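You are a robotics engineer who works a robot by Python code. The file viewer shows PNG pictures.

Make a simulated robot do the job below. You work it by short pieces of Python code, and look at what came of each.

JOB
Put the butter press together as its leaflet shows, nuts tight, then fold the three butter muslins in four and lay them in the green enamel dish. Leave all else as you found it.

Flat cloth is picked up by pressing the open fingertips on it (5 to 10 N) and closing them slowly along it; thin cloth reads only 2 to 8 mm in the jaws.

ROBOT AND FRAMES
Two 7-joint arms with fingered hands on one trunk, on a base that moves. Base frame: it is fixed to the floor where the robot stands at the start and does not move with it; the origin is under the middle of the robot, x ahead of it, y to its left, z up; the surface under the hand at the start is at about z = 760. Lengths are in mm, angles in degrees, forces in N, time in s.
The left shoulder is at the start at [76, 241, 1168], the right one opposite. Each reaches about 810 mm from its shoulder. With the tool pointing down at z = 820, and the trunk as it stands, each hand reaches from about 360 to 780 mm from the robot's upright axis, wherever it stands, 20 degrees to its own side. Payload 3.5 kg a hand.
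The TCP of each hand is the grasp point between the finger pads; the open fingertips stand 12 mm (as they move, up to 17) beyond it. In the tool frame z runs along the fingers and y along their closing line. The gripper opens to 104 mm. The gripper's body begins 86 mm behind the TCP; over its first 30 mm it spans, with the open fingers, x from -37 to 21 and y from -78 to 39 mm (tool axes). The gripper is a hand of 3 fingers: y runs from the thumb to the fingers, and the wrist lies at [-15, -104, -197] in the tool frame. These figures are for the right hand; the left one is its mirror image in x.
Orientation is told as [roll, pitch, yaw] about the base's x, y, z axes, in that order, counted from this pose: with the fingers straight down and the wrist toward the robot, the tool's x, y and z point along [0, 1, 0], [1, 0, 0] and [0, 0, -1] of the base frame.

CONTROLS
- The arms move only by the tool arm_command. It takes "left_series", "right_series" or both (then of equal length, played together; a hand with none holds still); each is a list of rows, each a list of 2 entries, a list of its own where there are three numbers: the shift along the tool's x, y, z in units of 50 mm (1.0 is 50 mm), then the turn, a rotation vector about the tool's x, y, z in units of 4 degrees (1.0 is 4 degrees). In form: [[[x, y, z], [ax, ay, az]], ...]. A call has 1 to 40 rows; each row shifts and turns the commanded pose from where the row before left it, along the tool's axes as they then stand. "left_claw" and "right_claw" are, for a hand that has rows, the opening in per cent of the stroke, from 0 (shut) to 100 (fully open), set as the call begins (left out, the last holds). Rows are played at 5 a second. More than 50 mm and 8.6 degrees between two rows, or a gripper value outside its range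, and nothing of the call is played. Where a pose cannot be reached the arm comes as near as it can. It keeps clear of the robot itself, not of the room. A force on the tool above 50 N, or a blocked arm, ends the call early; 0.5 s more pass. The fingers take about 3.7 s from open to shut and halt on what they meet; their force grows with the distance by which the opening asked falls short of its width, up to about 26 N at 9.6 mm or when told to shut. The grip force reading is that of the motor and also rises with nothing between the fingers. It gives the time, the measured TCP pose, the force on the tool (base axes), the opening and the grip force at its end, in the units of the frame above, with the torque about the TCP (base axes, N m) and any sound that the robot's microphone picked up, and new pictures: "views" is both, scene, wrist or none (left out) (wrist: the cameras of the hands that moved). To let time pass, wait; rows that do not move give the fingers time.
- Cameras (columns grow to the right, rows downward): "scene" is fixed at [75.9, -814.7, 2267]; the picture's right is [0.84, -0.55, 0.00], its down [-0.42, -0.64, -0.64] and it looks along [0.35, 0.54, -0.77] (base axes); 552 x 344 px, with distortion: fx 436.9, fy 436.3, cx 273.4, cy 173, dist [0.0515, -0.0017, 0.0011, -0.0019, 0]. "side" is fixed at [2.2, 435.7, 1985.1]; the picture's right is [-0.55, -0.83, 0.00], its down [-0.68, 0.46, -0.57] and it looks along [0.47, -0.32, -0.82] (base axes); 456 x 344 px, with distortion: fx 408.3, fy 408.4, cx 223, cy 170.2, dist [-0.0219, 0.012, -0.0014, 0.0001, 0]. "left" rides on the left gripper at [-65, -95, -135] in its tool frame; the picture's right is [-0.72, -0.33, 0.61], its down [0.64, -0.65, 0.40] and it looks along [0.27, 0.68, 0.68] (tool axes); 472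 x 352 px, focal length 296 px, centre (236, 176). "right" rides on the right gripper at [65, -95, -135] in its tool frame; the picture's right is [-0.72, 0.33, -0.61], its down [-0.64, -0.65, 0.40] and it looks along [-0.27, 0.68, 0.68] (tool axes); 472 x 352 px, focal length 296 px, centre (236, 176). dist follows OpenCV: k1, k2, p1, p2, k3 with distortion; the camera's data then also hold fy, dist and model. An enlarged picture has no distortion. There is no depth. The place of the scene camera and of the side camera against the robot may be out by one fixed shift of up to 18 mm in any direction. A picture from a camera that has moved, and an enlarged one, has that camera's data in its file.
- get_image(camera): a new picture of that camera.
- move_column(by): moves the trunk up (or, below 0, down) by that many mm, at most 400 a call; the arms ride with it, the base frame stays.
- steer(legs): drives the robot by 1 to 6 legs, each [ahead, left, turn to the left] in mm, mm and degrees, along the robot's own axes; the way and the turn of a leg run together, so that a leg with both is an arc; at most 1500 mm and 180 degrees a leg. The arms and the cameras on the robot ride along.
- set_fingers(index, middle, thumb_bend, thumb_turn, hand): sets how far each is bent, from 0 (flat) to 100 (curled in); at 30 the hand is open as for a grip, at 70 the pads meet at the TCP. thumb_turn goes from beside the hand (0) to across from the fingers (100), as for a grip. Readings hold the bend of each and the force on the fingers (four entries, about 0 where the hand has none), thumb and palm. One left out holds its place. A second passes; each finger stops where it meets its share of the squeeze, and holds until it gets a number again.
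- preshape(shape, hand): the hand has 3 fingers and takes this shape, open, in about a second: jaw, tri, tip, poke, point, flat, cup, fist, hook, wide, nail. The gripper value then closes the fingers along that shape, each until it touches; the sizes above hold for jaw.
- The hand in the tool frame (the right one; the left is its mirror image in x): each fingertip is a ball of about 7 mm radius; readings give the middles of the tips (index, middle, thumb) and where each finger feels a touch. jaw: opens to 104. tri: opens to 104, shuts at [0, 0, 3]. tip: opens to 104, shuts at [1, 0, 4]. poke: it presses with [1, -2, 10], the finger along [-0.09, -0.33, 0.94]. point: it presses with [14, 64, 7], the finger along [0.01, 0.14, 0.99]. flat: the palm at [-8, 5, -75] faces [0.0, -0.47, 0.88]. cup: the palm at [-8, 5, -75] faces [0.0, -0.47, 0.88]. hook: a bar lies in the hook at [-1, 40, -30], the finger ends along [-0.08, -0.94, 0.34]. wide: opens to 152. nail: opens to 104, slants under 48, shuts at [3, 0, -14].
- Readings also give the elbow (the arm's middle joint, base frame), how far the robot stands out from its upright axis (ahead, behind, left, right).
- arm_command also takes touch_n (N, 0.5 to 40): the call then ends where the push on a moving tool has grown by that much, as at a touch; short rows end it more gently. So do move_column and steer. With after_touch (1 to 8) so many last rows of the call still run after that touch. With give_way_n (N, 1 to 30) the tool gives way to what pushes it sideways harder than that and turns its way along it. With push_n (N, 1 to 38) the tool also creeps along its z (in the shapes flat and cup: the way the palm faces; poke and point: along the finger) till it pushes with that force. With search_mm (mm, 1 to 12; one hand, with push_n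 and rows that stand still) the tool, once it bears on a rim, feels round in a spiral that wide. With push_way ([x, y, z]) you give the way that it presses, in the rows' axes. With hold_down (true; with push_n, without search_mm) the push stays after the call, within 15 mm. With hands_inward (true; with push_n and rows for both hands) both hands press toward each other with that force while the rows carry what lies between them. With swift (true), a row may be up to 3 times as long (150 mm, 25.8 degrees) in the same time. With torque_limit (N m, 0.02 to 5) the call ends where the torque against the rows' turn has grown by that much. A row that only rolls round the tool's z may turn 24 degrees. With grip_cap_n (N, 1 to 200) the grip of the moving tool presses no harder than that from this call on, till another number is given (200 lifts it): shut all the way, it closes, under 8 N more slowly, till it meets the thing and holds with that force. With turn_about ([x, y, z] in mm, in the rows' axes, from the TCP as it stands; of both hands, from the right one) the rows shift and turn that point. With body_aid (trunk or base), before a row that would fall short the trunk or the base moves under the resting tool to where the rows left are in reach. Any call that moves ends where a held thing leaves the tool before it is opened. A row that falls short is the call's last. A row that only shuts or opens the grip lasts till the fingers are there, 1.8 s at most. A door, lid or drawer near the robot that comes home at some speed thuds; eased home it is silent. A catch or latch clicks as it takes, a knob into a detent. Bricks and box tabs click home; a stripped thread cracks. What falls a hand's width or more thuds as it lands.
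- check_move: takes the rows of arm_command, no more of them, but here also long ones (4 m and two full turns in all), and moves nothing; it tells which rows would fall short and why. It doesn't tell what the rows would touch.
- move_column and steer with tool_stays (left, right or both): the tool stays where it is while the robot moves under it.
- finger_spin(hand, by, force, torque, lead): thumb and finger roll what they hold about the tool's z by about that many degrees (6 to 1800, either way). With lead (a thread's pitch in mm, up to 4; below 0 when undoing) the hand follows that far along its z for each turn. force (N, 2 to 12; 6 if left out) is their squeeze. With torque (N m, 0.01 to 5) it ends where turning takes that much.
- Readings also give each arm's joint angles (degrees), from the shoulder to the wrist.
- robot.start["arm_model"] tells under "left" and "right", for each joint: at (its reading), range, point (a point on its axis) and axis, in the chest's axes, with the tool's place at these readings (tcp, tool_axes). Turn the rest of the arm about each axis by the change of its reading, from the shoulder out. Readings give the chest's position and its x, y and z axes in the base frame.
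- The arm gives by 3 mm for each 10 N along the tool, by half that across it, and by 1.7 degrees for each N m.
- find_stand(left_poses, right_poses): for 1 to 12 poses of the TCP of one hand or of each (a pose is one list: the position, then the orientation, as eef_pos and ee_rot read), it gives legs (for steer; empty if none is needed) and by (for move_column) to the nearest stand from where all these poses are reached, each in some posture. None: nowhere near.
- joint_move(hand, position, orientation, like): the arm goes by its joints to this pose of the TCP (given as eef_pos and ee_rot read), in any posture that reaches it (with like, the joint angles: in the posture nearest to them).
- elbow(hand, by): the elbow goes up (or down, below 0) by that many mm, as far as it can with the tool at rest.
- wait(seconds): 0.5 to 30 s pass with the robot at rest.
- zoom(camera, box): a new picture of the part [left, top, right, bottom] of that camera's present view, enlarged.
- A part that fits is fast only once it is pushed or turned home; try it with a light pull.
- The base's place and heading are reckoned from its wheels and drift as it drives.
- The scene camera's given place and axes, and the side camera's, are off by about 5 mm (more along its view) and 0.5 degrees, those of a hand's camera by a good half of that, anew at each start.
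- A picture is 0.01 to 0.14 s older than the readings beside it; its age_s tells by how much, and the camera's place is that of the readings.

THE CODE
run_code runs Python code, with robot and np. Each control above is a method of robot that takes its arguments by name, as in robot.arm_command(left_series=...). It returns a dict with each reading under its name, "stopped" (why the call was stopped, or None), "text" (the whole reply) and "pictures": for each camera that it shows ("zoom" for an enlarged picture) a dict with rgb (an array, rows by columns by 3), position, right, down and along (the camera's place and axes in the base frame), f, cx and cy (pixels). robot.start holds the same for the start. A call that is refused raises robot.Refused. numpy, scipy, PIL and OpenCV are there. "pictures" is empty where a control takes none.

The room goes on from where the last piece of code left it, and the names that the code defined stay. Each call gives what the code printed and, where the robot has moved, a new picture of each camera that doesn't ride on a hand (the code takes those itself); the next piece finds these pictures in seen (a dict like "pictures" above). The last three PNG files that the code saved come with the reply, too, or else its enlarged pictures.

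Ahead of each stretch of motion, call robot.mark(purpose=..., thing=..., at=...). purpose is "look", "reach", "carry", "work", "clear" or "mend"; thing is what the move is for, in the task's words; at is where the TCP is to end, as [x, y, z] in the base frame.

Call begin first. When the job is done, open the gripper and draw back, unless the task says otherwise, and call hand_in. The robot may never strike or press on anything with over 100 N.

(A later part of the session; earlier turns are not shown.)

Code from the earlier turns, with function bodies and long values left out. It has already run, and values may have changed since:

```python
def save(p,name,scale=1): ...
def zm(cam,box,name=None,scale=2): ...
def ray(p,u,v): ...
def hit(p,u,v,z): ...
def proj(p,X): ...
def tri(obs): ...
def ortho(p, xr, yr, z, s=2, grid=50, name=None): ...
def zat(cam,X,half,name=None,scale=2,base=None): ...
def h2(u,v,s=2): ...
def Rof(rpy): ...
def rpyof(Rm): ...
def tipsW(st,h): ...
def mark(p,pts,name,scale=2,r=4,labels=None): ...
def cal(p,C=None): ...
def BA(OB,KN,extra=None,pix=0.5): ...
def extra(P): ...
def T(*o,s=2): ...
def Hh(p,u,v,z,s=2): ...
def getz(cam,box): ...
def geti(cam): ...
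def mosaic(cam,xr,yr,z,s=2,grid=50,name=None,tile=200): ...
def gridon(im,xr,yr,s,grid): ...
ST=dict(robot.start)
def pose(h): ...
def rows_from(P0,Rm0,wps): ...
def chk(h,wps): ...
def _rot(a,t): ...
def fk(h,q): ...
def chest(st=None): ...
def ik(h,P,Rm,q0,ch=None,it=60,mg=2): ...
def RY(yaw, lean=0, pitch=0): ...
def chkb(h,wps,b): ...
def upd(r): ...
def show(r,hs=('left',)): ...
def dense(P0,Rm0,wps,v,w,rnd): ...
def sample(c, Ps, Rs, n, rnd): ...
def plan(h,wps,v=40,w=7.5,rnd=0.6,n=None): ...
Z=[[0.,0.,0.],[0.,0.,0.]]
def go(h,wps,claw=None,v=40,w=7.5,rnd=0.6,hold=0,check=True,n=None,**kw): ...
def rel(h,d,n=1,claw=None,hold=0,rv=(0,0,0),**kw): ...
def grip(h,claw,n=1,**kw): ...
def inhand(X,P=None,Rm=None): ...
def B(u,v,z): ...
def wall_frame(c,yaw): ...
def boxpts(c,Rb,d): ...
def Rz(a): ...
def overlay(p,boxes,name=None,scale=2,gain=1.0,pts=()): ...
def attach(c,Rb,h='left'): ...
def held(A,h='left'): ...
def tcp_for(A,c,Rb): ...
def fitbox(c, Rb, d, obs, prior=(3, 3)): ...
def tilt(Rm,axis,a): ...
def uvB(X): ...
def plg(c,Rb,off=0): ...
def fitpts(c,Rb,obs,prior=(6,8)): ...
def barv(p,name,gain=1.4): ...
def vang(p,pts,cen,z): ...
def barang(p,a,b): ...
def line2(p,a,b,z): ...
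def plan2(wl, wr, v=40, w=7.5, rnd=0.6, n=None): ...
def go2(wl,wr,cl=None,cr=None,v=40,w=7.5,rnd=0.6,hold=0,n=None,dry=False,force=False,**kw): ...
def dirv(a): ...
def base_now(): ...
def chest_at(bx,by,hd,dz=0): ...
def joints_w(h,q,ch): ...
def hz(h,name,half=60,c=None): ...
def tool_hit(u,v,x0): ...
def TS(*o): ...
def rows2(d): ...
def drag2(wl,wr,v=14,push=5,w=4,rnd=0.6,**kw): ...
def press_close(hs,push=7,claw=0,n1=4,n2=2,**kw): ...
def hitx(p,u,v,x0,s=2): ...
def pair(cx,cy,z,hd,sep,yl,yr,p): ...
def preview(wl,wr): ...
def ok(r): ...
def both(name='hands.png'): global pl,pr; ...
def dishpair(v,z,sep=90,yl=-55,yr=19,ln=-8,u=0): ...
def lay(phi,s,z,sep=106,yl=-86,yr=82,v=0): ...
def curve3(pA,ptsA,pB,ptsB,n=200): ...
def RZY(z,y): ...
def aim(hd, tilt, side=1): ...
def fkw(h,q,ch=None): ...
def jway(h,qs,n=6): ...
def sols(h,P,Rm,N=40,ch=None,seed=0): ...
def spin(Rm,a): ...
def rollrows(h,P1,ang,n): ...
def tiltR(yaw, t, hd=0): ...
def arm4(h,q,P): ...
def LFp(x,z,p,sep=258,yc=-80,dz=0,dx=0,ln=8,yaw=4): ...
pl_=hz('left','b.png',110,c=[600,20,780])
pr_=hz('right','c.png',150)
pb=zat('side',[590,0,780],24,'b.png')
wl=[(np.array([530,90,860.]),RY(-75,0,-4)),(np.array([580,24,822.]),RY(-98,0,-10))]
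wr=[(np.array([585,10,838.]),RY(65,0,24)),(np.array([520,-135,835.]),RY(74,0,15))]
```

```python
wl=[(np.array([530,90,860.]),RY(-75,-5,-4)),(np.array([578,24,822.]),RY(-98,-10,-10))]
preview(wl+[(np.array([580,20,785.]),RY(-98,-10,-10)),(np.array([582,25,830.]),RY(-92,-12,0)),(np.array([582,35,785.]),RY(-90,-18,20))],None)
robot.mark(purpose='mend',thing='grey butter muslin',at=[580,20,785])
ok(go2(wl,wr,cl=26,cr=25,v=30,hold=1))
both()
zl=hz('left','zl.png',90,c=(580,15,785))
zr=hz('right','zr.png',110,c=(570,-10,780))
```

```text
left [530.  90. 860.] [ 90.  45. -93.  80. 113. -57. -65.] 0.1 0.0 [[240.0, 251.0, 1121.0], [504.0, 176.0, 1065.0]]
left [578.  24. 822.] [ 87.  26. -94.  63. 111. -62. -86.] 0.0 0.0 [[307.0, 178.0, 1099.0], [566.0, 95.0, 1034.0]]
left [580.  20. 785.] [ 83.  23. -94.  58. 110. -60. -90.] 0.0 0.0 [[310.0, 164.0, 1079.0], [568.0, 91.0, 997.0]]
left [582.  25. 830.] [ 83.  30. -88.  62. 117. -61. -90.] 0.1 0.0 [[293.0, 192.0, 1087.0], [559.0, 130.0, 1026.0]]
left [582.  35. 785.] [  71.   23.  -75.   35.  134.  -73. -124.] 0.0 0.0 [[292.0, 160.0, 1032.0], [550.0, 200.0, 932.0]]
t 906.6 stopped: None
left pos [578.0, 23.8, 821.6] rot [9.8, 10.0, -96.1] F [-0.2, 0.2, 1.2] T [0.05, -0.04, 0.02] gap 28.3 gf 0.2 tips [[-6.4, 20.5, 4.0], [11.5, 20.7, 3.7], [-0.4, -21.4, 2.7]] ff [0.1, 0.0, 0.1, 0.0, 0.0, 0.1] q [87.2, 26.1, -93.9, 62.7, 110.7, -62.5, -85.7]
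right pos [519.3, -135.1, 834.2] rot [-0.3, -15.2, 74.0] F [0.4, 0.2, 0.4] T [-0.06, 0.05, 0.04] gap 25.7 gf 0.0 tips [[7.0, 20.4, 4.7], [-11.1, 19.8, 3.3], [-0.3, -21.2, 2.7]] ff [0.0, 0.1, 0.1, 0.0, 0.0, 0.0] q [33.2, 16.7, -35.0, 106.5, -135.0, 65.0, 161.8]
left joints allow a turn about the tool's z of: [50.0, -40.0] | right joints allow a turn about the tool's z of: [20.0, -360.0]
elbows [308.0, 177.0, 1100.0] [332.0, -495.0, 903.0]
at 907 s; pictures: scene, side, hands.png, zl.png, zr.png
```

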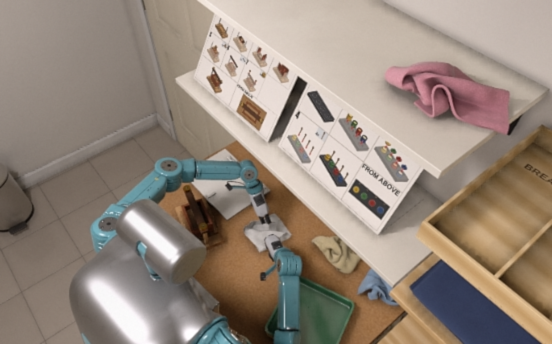

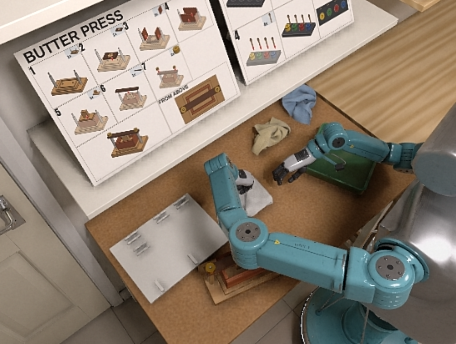

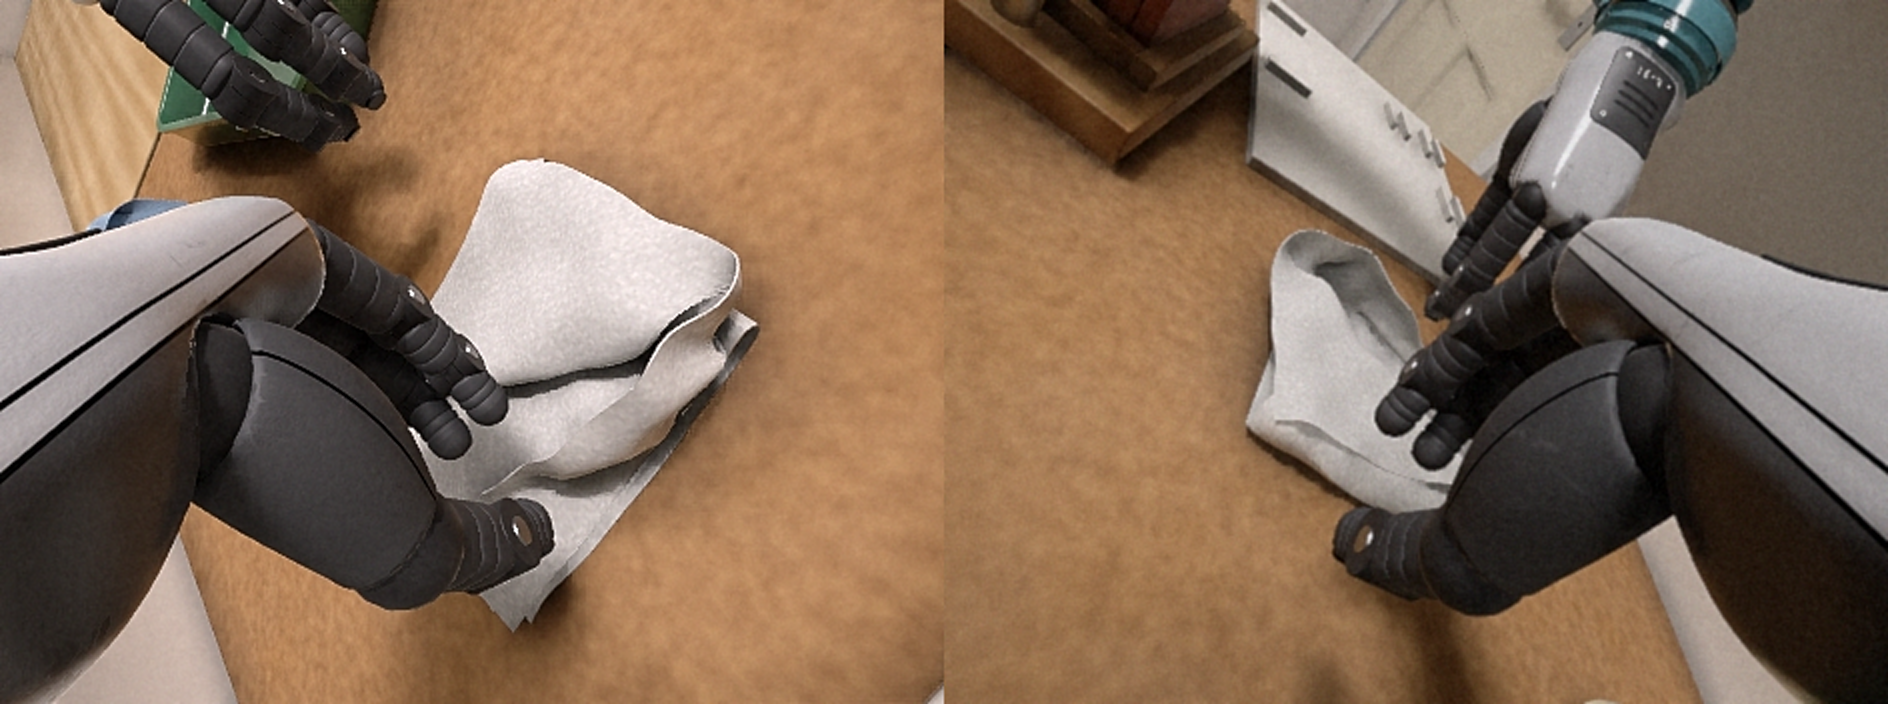

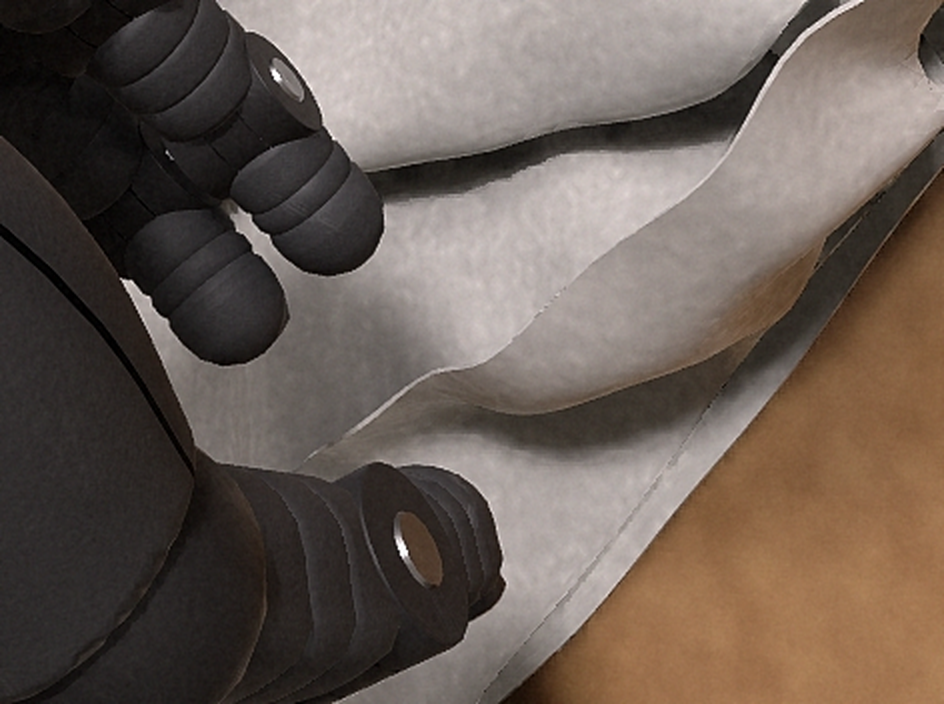

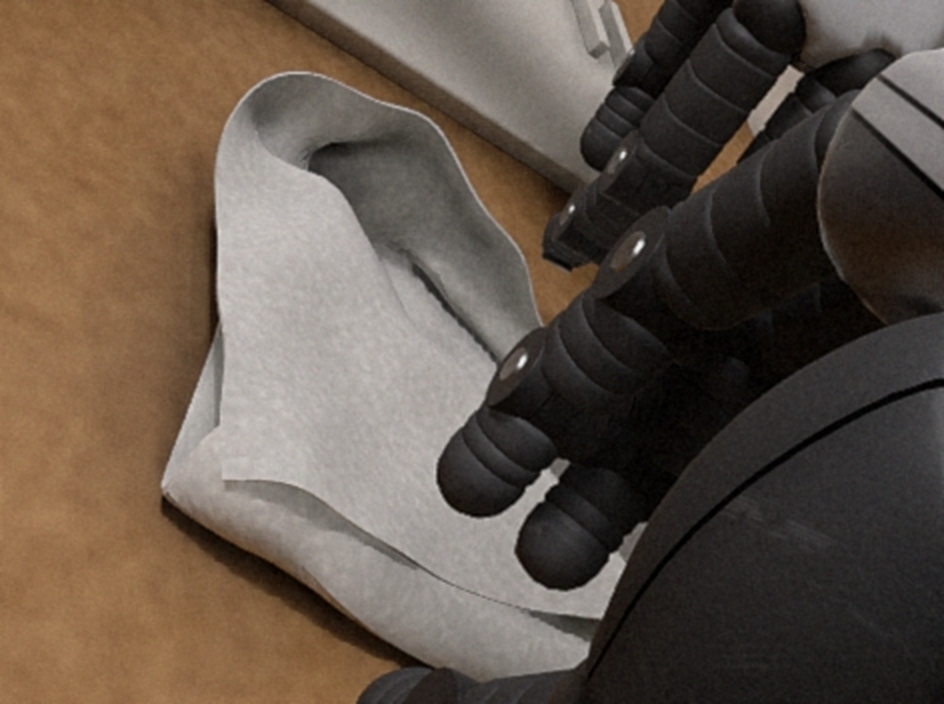

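```python
curve3(zr,[(540,320),(520,255),(480,200),(430,115),(380,100)],zl,[(310,465),(380,410),(440,370),(485,362),(540,310),(620,240),(700,185),(745,120),(800,35),(860,0)])
for uv in [(310,465),(380,410),(440,370),(485,362),(540,310),(620,240)]:
    print(uv,[Hh(zl,*uv,z).round(0).tolist() for z in (778,785,792)])
print('fold',[Hh(zl,*uv,775).round(0).tolist() for uv in [(450,400),(530,413),(620,385),(700,355),(800,300)]])
print('B diag',[Hh(zl,*uv,783).round(0).tolist() for uv in [(380,168),(500,145),(620,120),(720,90)]])
```

```text
(540, 320) -> [414. 388.] [589.9  11.8 785.4] 0.0
(520, 255) -> [482. 363.] [576.1  21.1 793.2] 0.0
(480, 200) -> [575. 279.] [558.2  25.5 797.4] 0.1
(430, 115) -> [716. 162.] [534.9  32.9 805.1] 0.0
(380, 100) -> [790.  51.] [521.5  29.6 802. ] 0.0
(310, 465) [[615.0, 3.0, 778.0], [611.0, 7.0, 785.0], [606.0, 11.0, 792.0]]
(380, 410) [[600.0, 6.0, 778.0], [596.0, 10.0, 785.0], [592.0, 14.0, 792.0]]
(440, 370) [[589.0, 9.0, 778.0], [585.0, 13.0, 785.0], [582.0, 17.0, 792.0]]
(485, 362) [[583.0, 14.0, 778.0], [579.0, 17.0, 785.0], [576.0, 21.0, 792.0]]
(540, 310) [[572.0, 15.0, 778.0], [569.0, 18.0, 785.0], [566.0, 22.0, 792.0]]
(620, 240) [[557.0, 17.0, 778.0], [555.0, 21.0, 785.0], [553.0, 24.0, 792.0]]
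fold [[592.0, 12.0, 775.0], [584.0, 22.0, 775.0], [571.0, 29.0, 775.0], [560.0, 34.0, 775.0], [547.0, 39.0, 775.0]]
B diag [[574.0, -16.0, 783.0], [559.0, -3.0, 783.0], [544.0, 9.0, 783.0], [533.0, 17.0, 783.0]]
at 907 s; pictures: none, as the robot has not moved
```

```python
Rm=RY(-100,-10,-10); P=np.array([578.5,20,784.5])
print([(P+Rm@np.array(t)).round(1).tolist() for t in ST['left_fingertips']] if 'left_fingertips' in ST else [k for k in ST if 'left' in k])
ok(go('left',[(P,Rm)],v=14,hold=1,touch_n=5))
zl=hz('left','zl.png',70)
```

```text
[[570.2, 1.7, 776.0], [587.5, -1.6, 779.4], [581.7, 41.3, 785.5]]
t 908.8 stopped: None
left pos [578.5, 20.7, 785.3] rot [10.2, 9.8, -98.2] F [-0.7, 0.1, 1.4] T [0.08, -0.1, 0.04] gap 28.3 gf 0.1 tips [[-6.4, 20.5, 4.0], [11.5, 20.7, 3.7], [-0.4, -21.4, 2.7]] ff [0.1, 0.0, 0.1, 0.1, 0.0, 0.0] q [82.8, 23.3, -92.8, 57.1, 110.2, -61.5, -91.8]
left joints allow a turn about the tool's z of: [30.0, -40.0]
at 909 s; pictures: scene, side, zl.png
```

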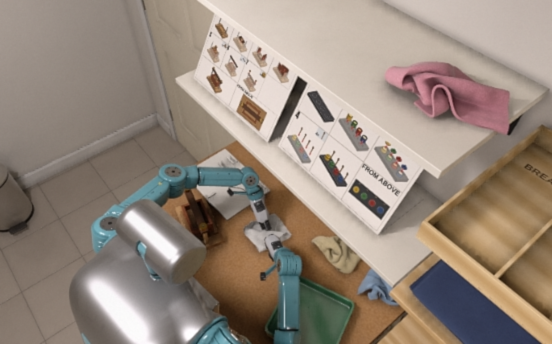

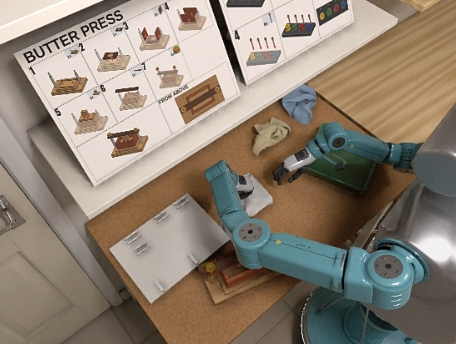

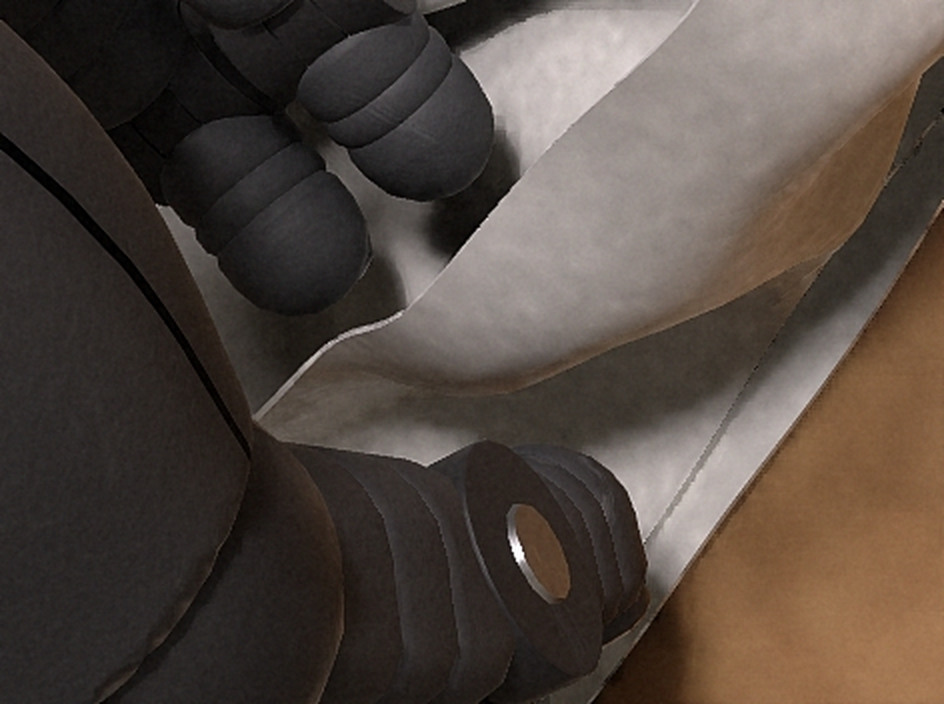

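```python
r=upd(robot.arm_command(left_series=[[[0,0,0.04],[0,0,0]]]+[Z]*6,left_claw=0)); show(r,('left',))
zl=hz('left','zl.png',70)
```

```text
t 910.7 stopped: None
left pos [578.5, 20.7, 783.3] rot [10.2, 9.8, -98.1] F [-0.4, 0.6, 1.3] T [-0.01, -0.06, 0.04] gap 0.0 gf 26.0 tips [[-6.4, 3.0, 3.8], [12.4, 2.8, 5.6], [1.1, -10.7, 4.4]] ff [0.0, 0.0, 0.0, 0.0, 0.0, 0.1] q [82.5, 23.2, -92.8, 56.8, 110.2, -61.4, -91.9]
left_mean force: [-0.31, 0.33, 1.06] | right_mean force: [0.55, 0.21, 0.5] | left joints allow a turn about the tool's z of: [30.0, -40.0]
at 911 s; pictures: scene, side, zl.png
```

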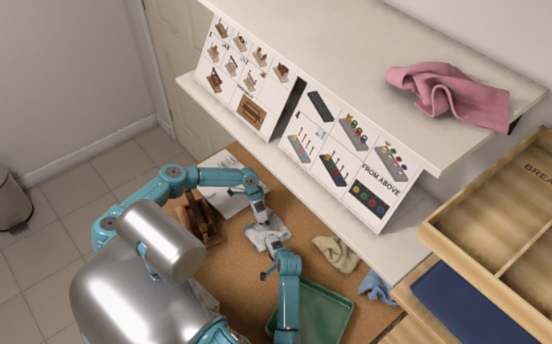

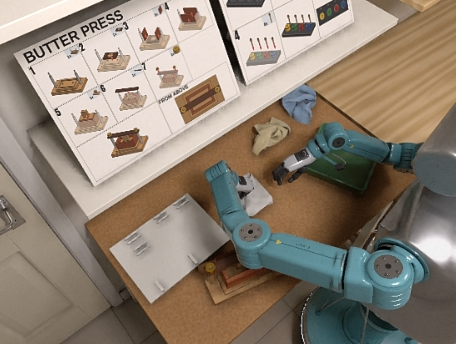

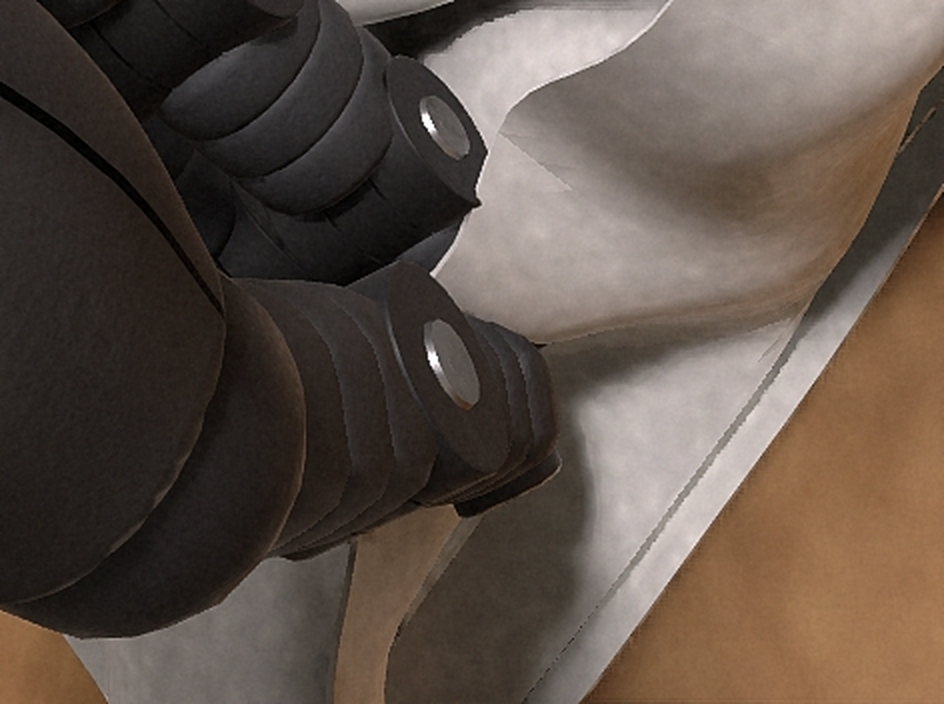

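```python
robot.mark(purpose='work',thing='grey butter muslin',at=[580,24,818])
ok(go('left',[(np.array([580,24,818.]),RY(-94,-10,-2))],v=12,hold=1))
both()
zr=hz('right','zr.png',120,c=(570,-10,790))
mosaic('scene',(460,700),(-160,100),775,s=3,name='m1.png')
```

```text
t 912.6 stopped: None
left pos [580.1, 24.6, 817.8] rot [10.1, 2.0, -93.7] F [-1.1, -0.5, -0.3] T [0.08, -0.14, 0.06] gap 0.0 gf 26.0 tips [[-6.4, 2.1, 4.0], [11.7, -1.9, 2.8], [1.9, -6.0, 3.4]] ff [0.0, 0.0, 0.1, 0.1, 0.1, 0.0] q [83.6, 27.1, -89.5, 58.1, 117.2, -63.0, -91.8]
left joints allow a turn about the tool's z of: [40.0, -40.0]
at 913 s; pictures: scene, side, hands.png, zr.png, m1.png
```

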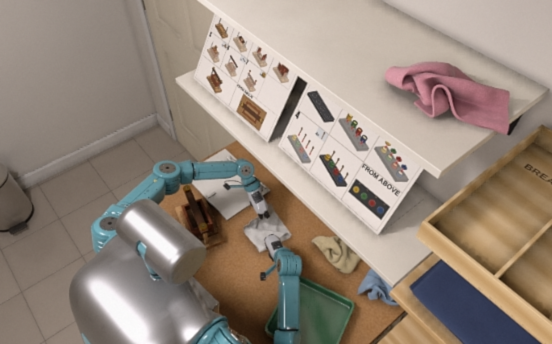

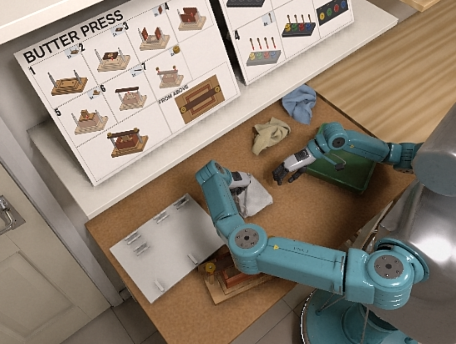

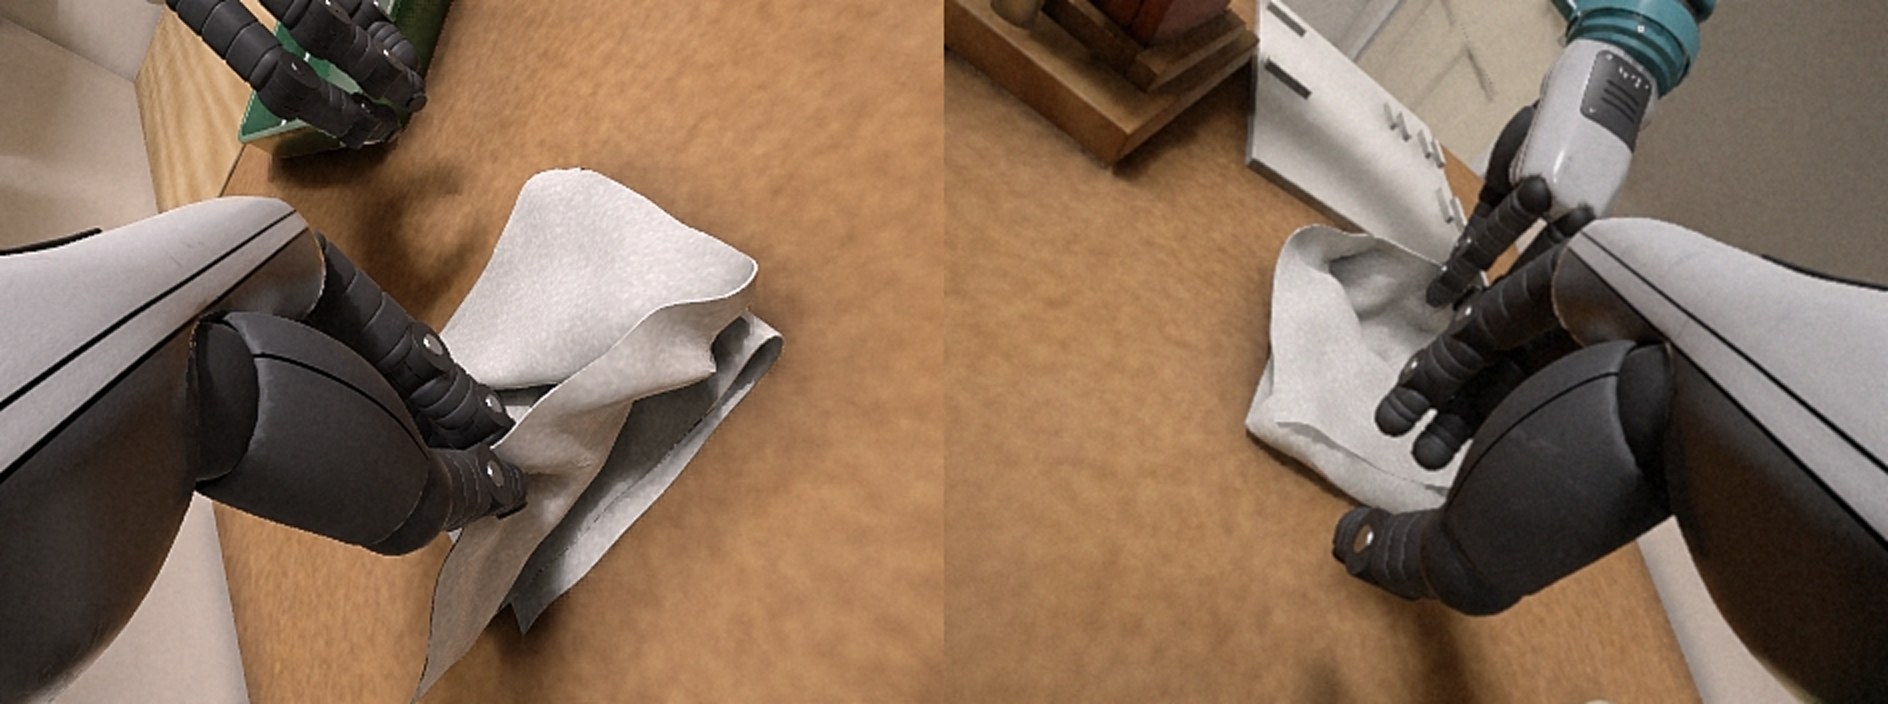

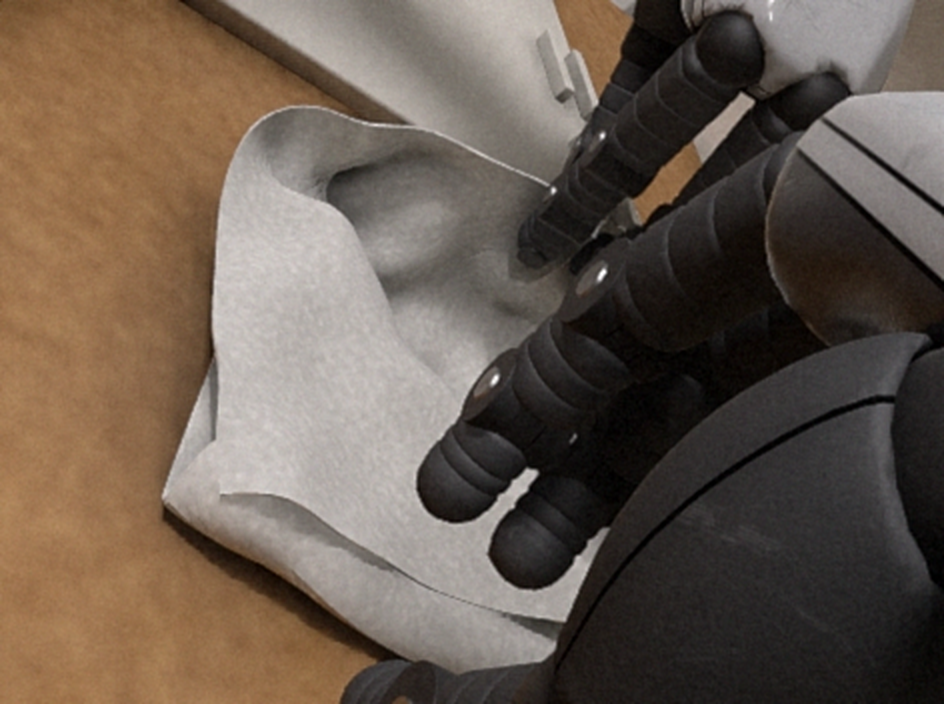

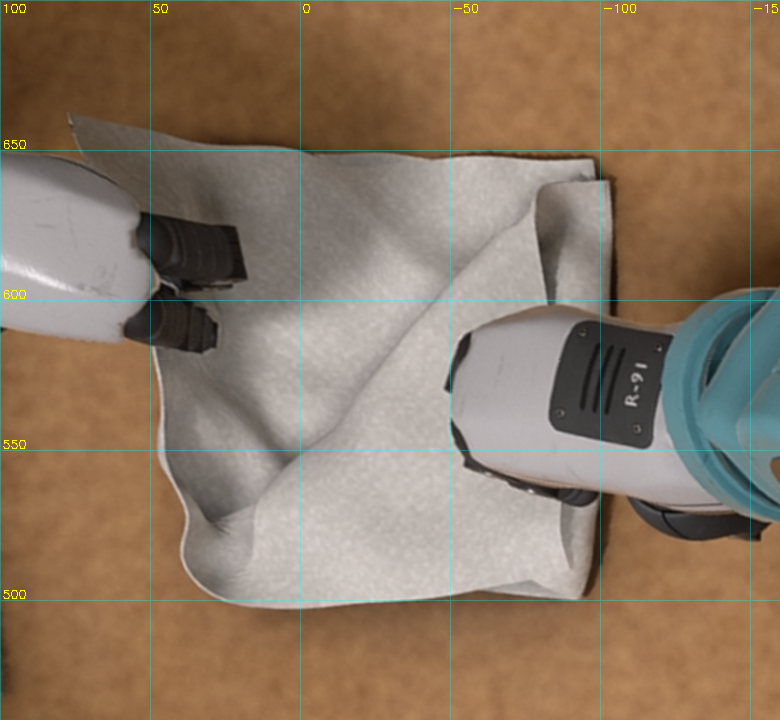

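```python
wl=[(np.array([581,20,800.]),RY(-92,-14,12)),(np.array([581,26,781.]),RY(-90,-16,24))]
preview(wl,None)
ok(go('left',wl,v=12,hold=1,touch_n=5))
both()
mosaic('scene',(460,700),(-160,100),775,s=3,name='m1.png')
```

```text
left [581.  20. 800.] [  75.   26.  -81.   48.  128.  -66. -109.] 0.0 0.0 [[292.0, 175.0, 1051.0], [559.0, 164.0, 970.0]]
left [581.  26. 781.] [  73.   12.  -74.   11.  137.  -85. -132.] 0.3 0.1 [[321.0, 108.0, 1035.0], [557.0, 201.0, 918.0]]
t 915.0 stopped: None
left pos [579.5, 25.0, 781.7] rot [17.5, -23.2, -97.1] F [-0.7, -0.7, -0.5] T [0.07, -0.08, 0.12] gap 0.0 gf 25.8 tips [[-6.4, 2.1, 4.0], [11.5, -3.0, 2.7], [1.9, -6.0, 3.4]] ff [0.1, 0.0, 0.0, 0.1, 0.0, 0.0] q [72.4, 12.5, -71.3, 12.0, 134.5, -84.7, -131.5]
left joints allow a turn about the tool's z of: [0.0, 0.0]
at 915 s; pictures: scene, side, hands.png, m1.png
```

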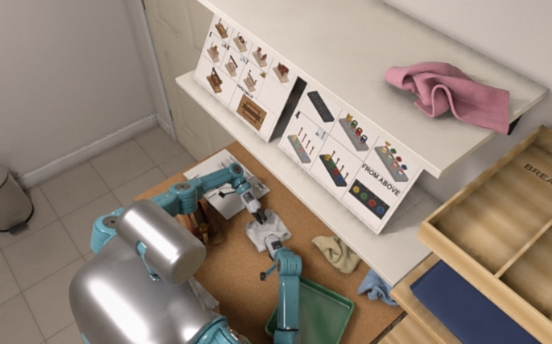

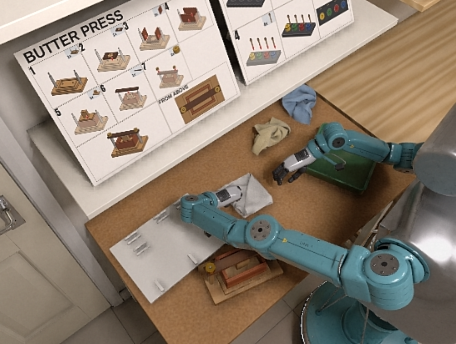

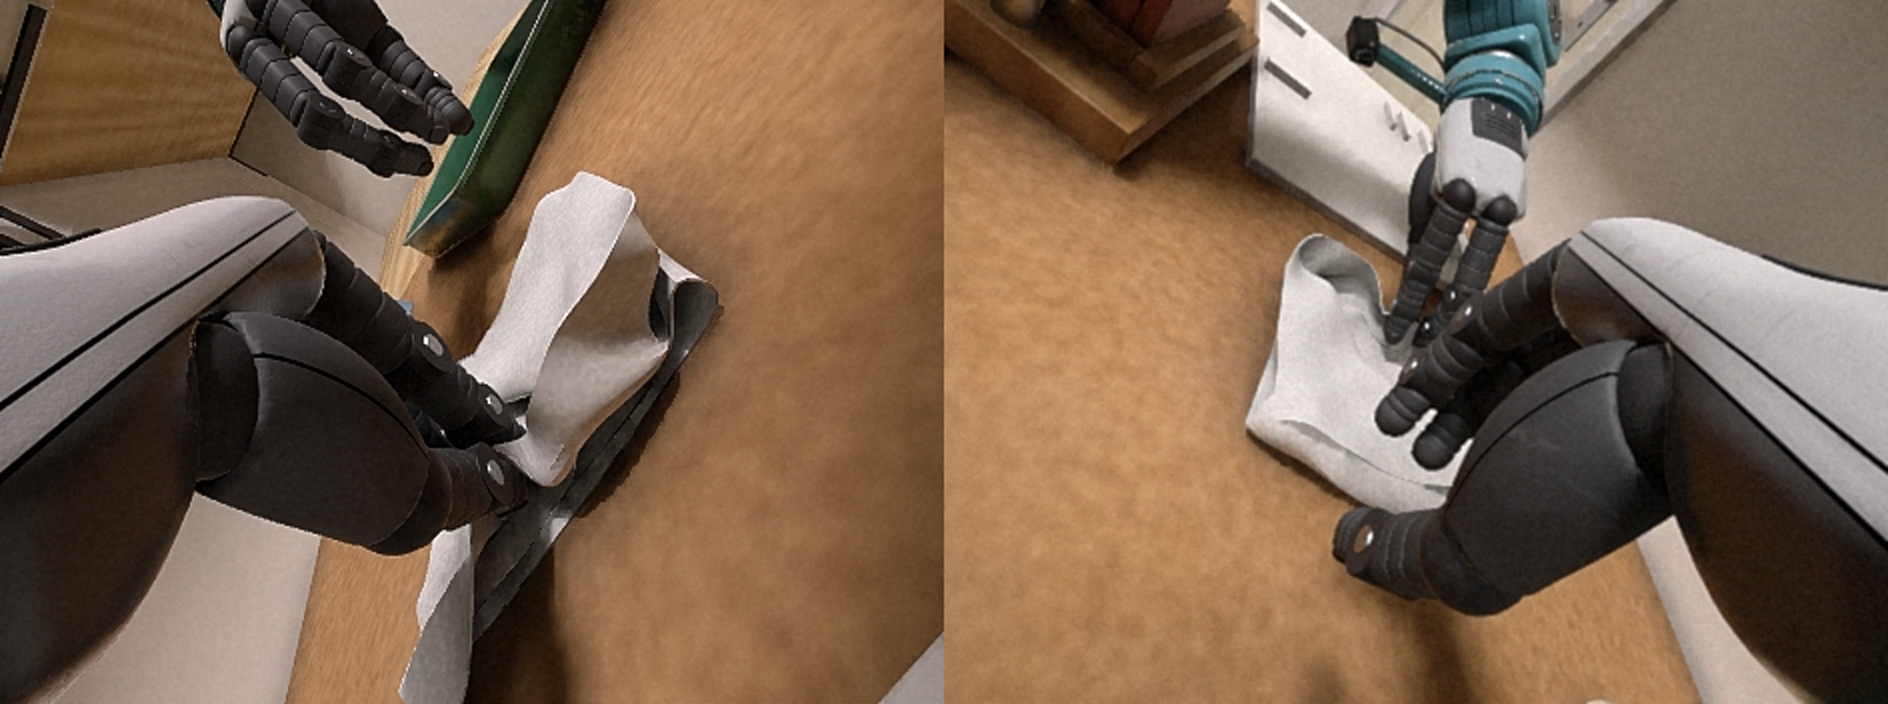

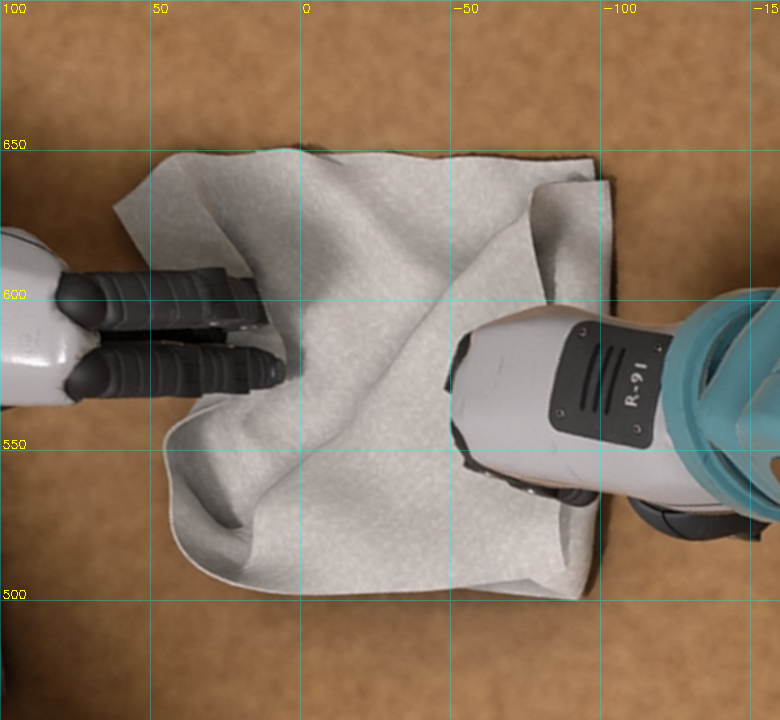

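```python
ok(go('left',[(np.array([580,34,782.]),RY(-90,-18,18))],v=8))
robot.mark(purpose='clear',thing='grey butter muslin',at=[520,130,880])
r=upd(robot.arm_command(left_series=[Z],left_claw=22)); show(r,('left',))
ok(go('left',[(np.array([574,60,810.]),RY(-88,-16,14)),(np.array([520,130,880.]),RY(-65,-5,0))],claw=28,v=30,hold=1))
both()
zr=hz('right','zr.png',110,c=(550,-50,780))
mosaic('scene',(460,700),(-160,100),775,s=3,name='m1.png')
```

```text
t 916.4 stopped: None
left pos [581.0, 34.5, 781.1] rot [18.9, -17.1, -95.8] F [-1.0, -0.5, -0.4] T [0.03, -0.09, 0.12] gap 0.0 gf 25.9 tips [[-6.4, 2.1, 4.0], [11.5, -3.0, 2.7], [1.9, -6.0, 3.4]] ff [0.0, 0.1, 0.0, 0.0, 0.0, 0.1] q [71.0, 25.0, -76.2, 39.0, 133.3, -69.8, -121.7]
left joints allow a turn about the tool's z of: [10.0, -100.0]
t 917.4 stopped: None
left pos [581.2, 34.2, 781.1] rot [19.0, -17.2, -95.8] F [-1.1, -0.5, -0.5] T [0.03, -0.12, 0.14] gap 25.6 gf 0.2 tips [[-6.1, 19.3, 4.8], [11.2, 19.4, 2.6], [0.6, -19.5, 3.4]] ff [0.0, 0.0, 0.0, 0.0, 0.0, 0.0] q [71.0, 24.9, -76.1, 38.8, 133.4, -69.9, -121.9]
left_mean force: [-1.05, -0.56, -0.3] | right_mean force: [-0.04, -0.28, 0.64] | left joints allow a turn about the tool's z of: [10.0, -100.0]
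t 919.3 stopped: None
left pos [521.0, 129.9, 880.4] rot [4.9, 0.1, -65.2] F [-0.7, 0.4, -0.1] T [-0.04, -0.1, 0.02] gap 30.2 gf 0.0 tips [[-6.1, 21.8, 3.6], [11.2, 21.5, 3.2], [-0.3, -21.1, 1.8]] ff [0.0, 0.0, 0.1, 0.1, 0.0, 0.1] q [89.0, 53.4, -90.3, 83.2, 114.5, -55.3, -61.9]
left joints allow a turn about the tool's z of: [120.0, -200.0]
at 919 s; pictures: scene, side, hands.png, zr.png, m1.png
```

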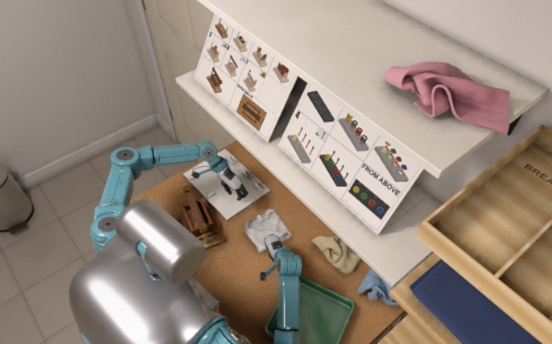

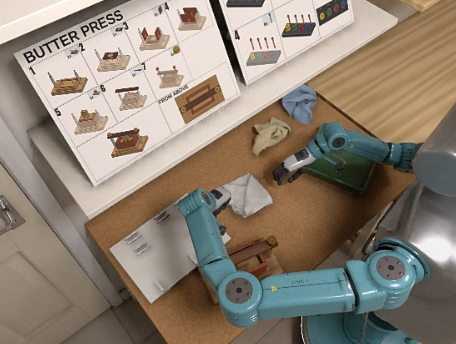

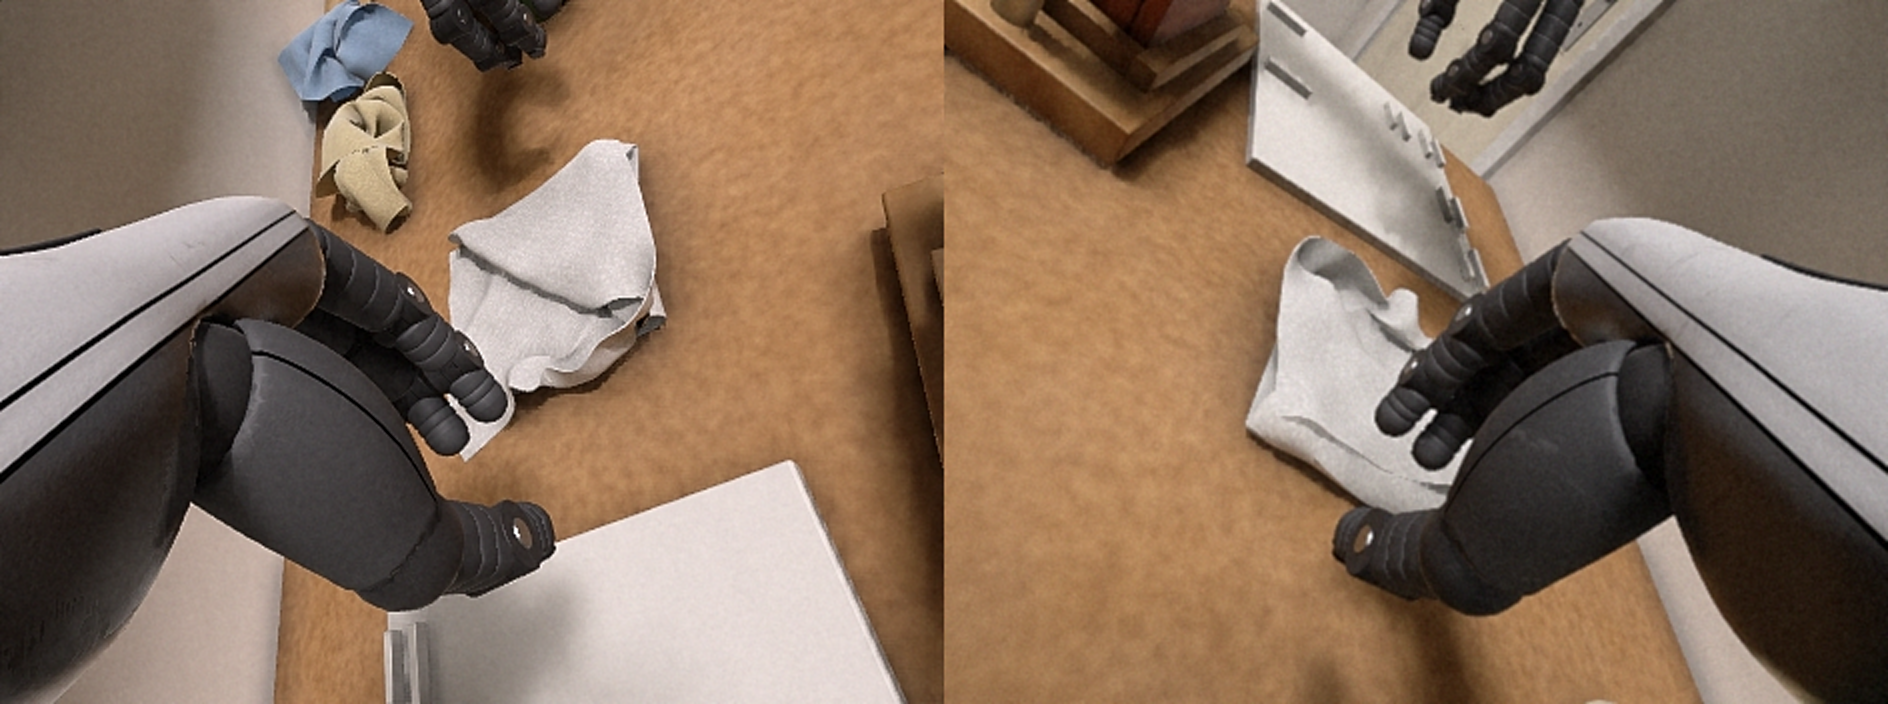

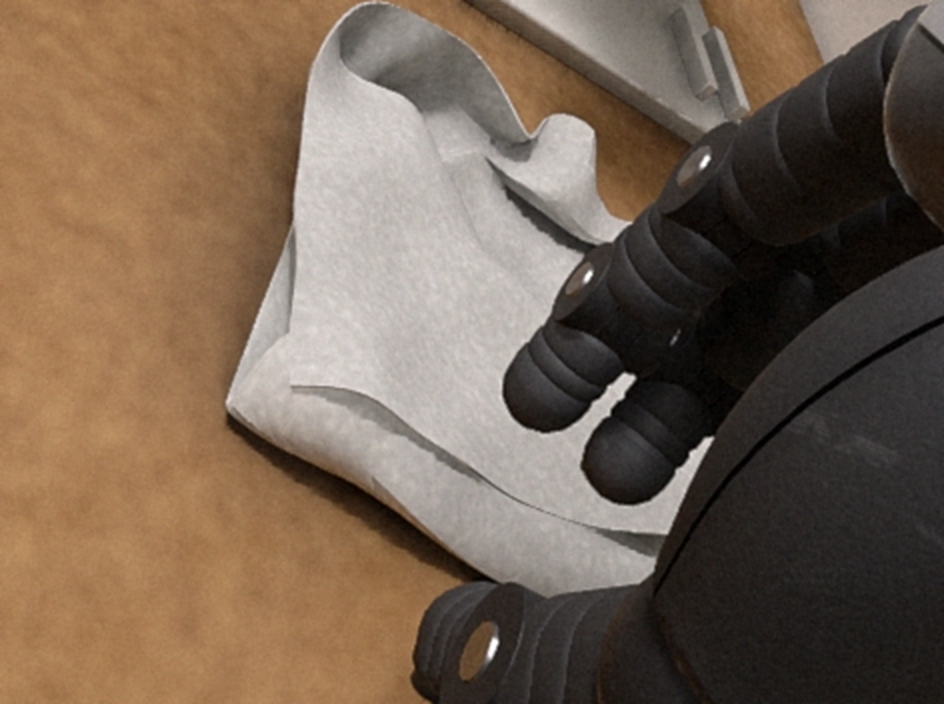

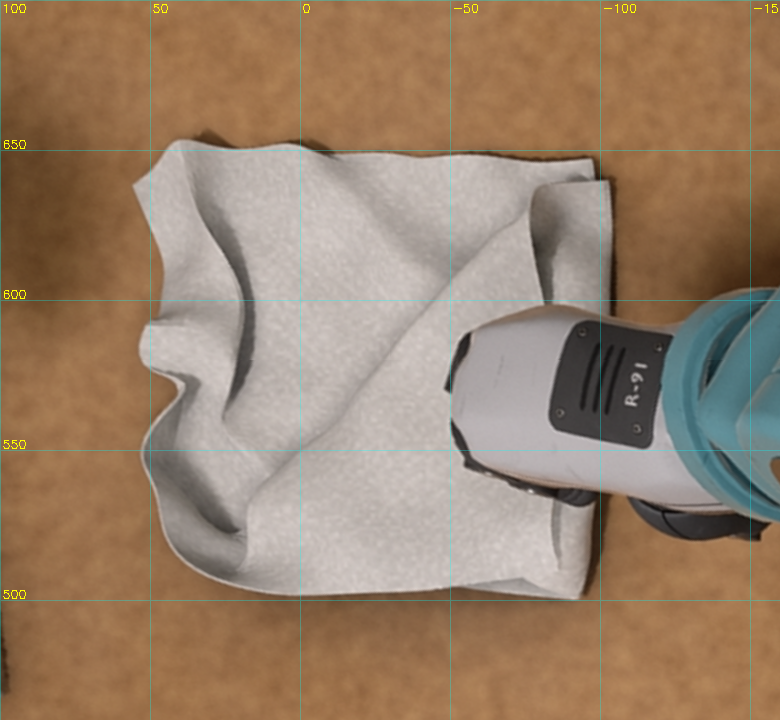

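```python
zr=hz('right','zr.png',50,c=(530,-88,780))
zl=hz('left','zl.png',45,c=(530,-88,780))
zs=zat('side',np.array([535,-92,780.]),24,'zs.png'); zs['cam']='side'
```

```text
at 919 s; pictures: zr.png, zl.png, zs.png
```

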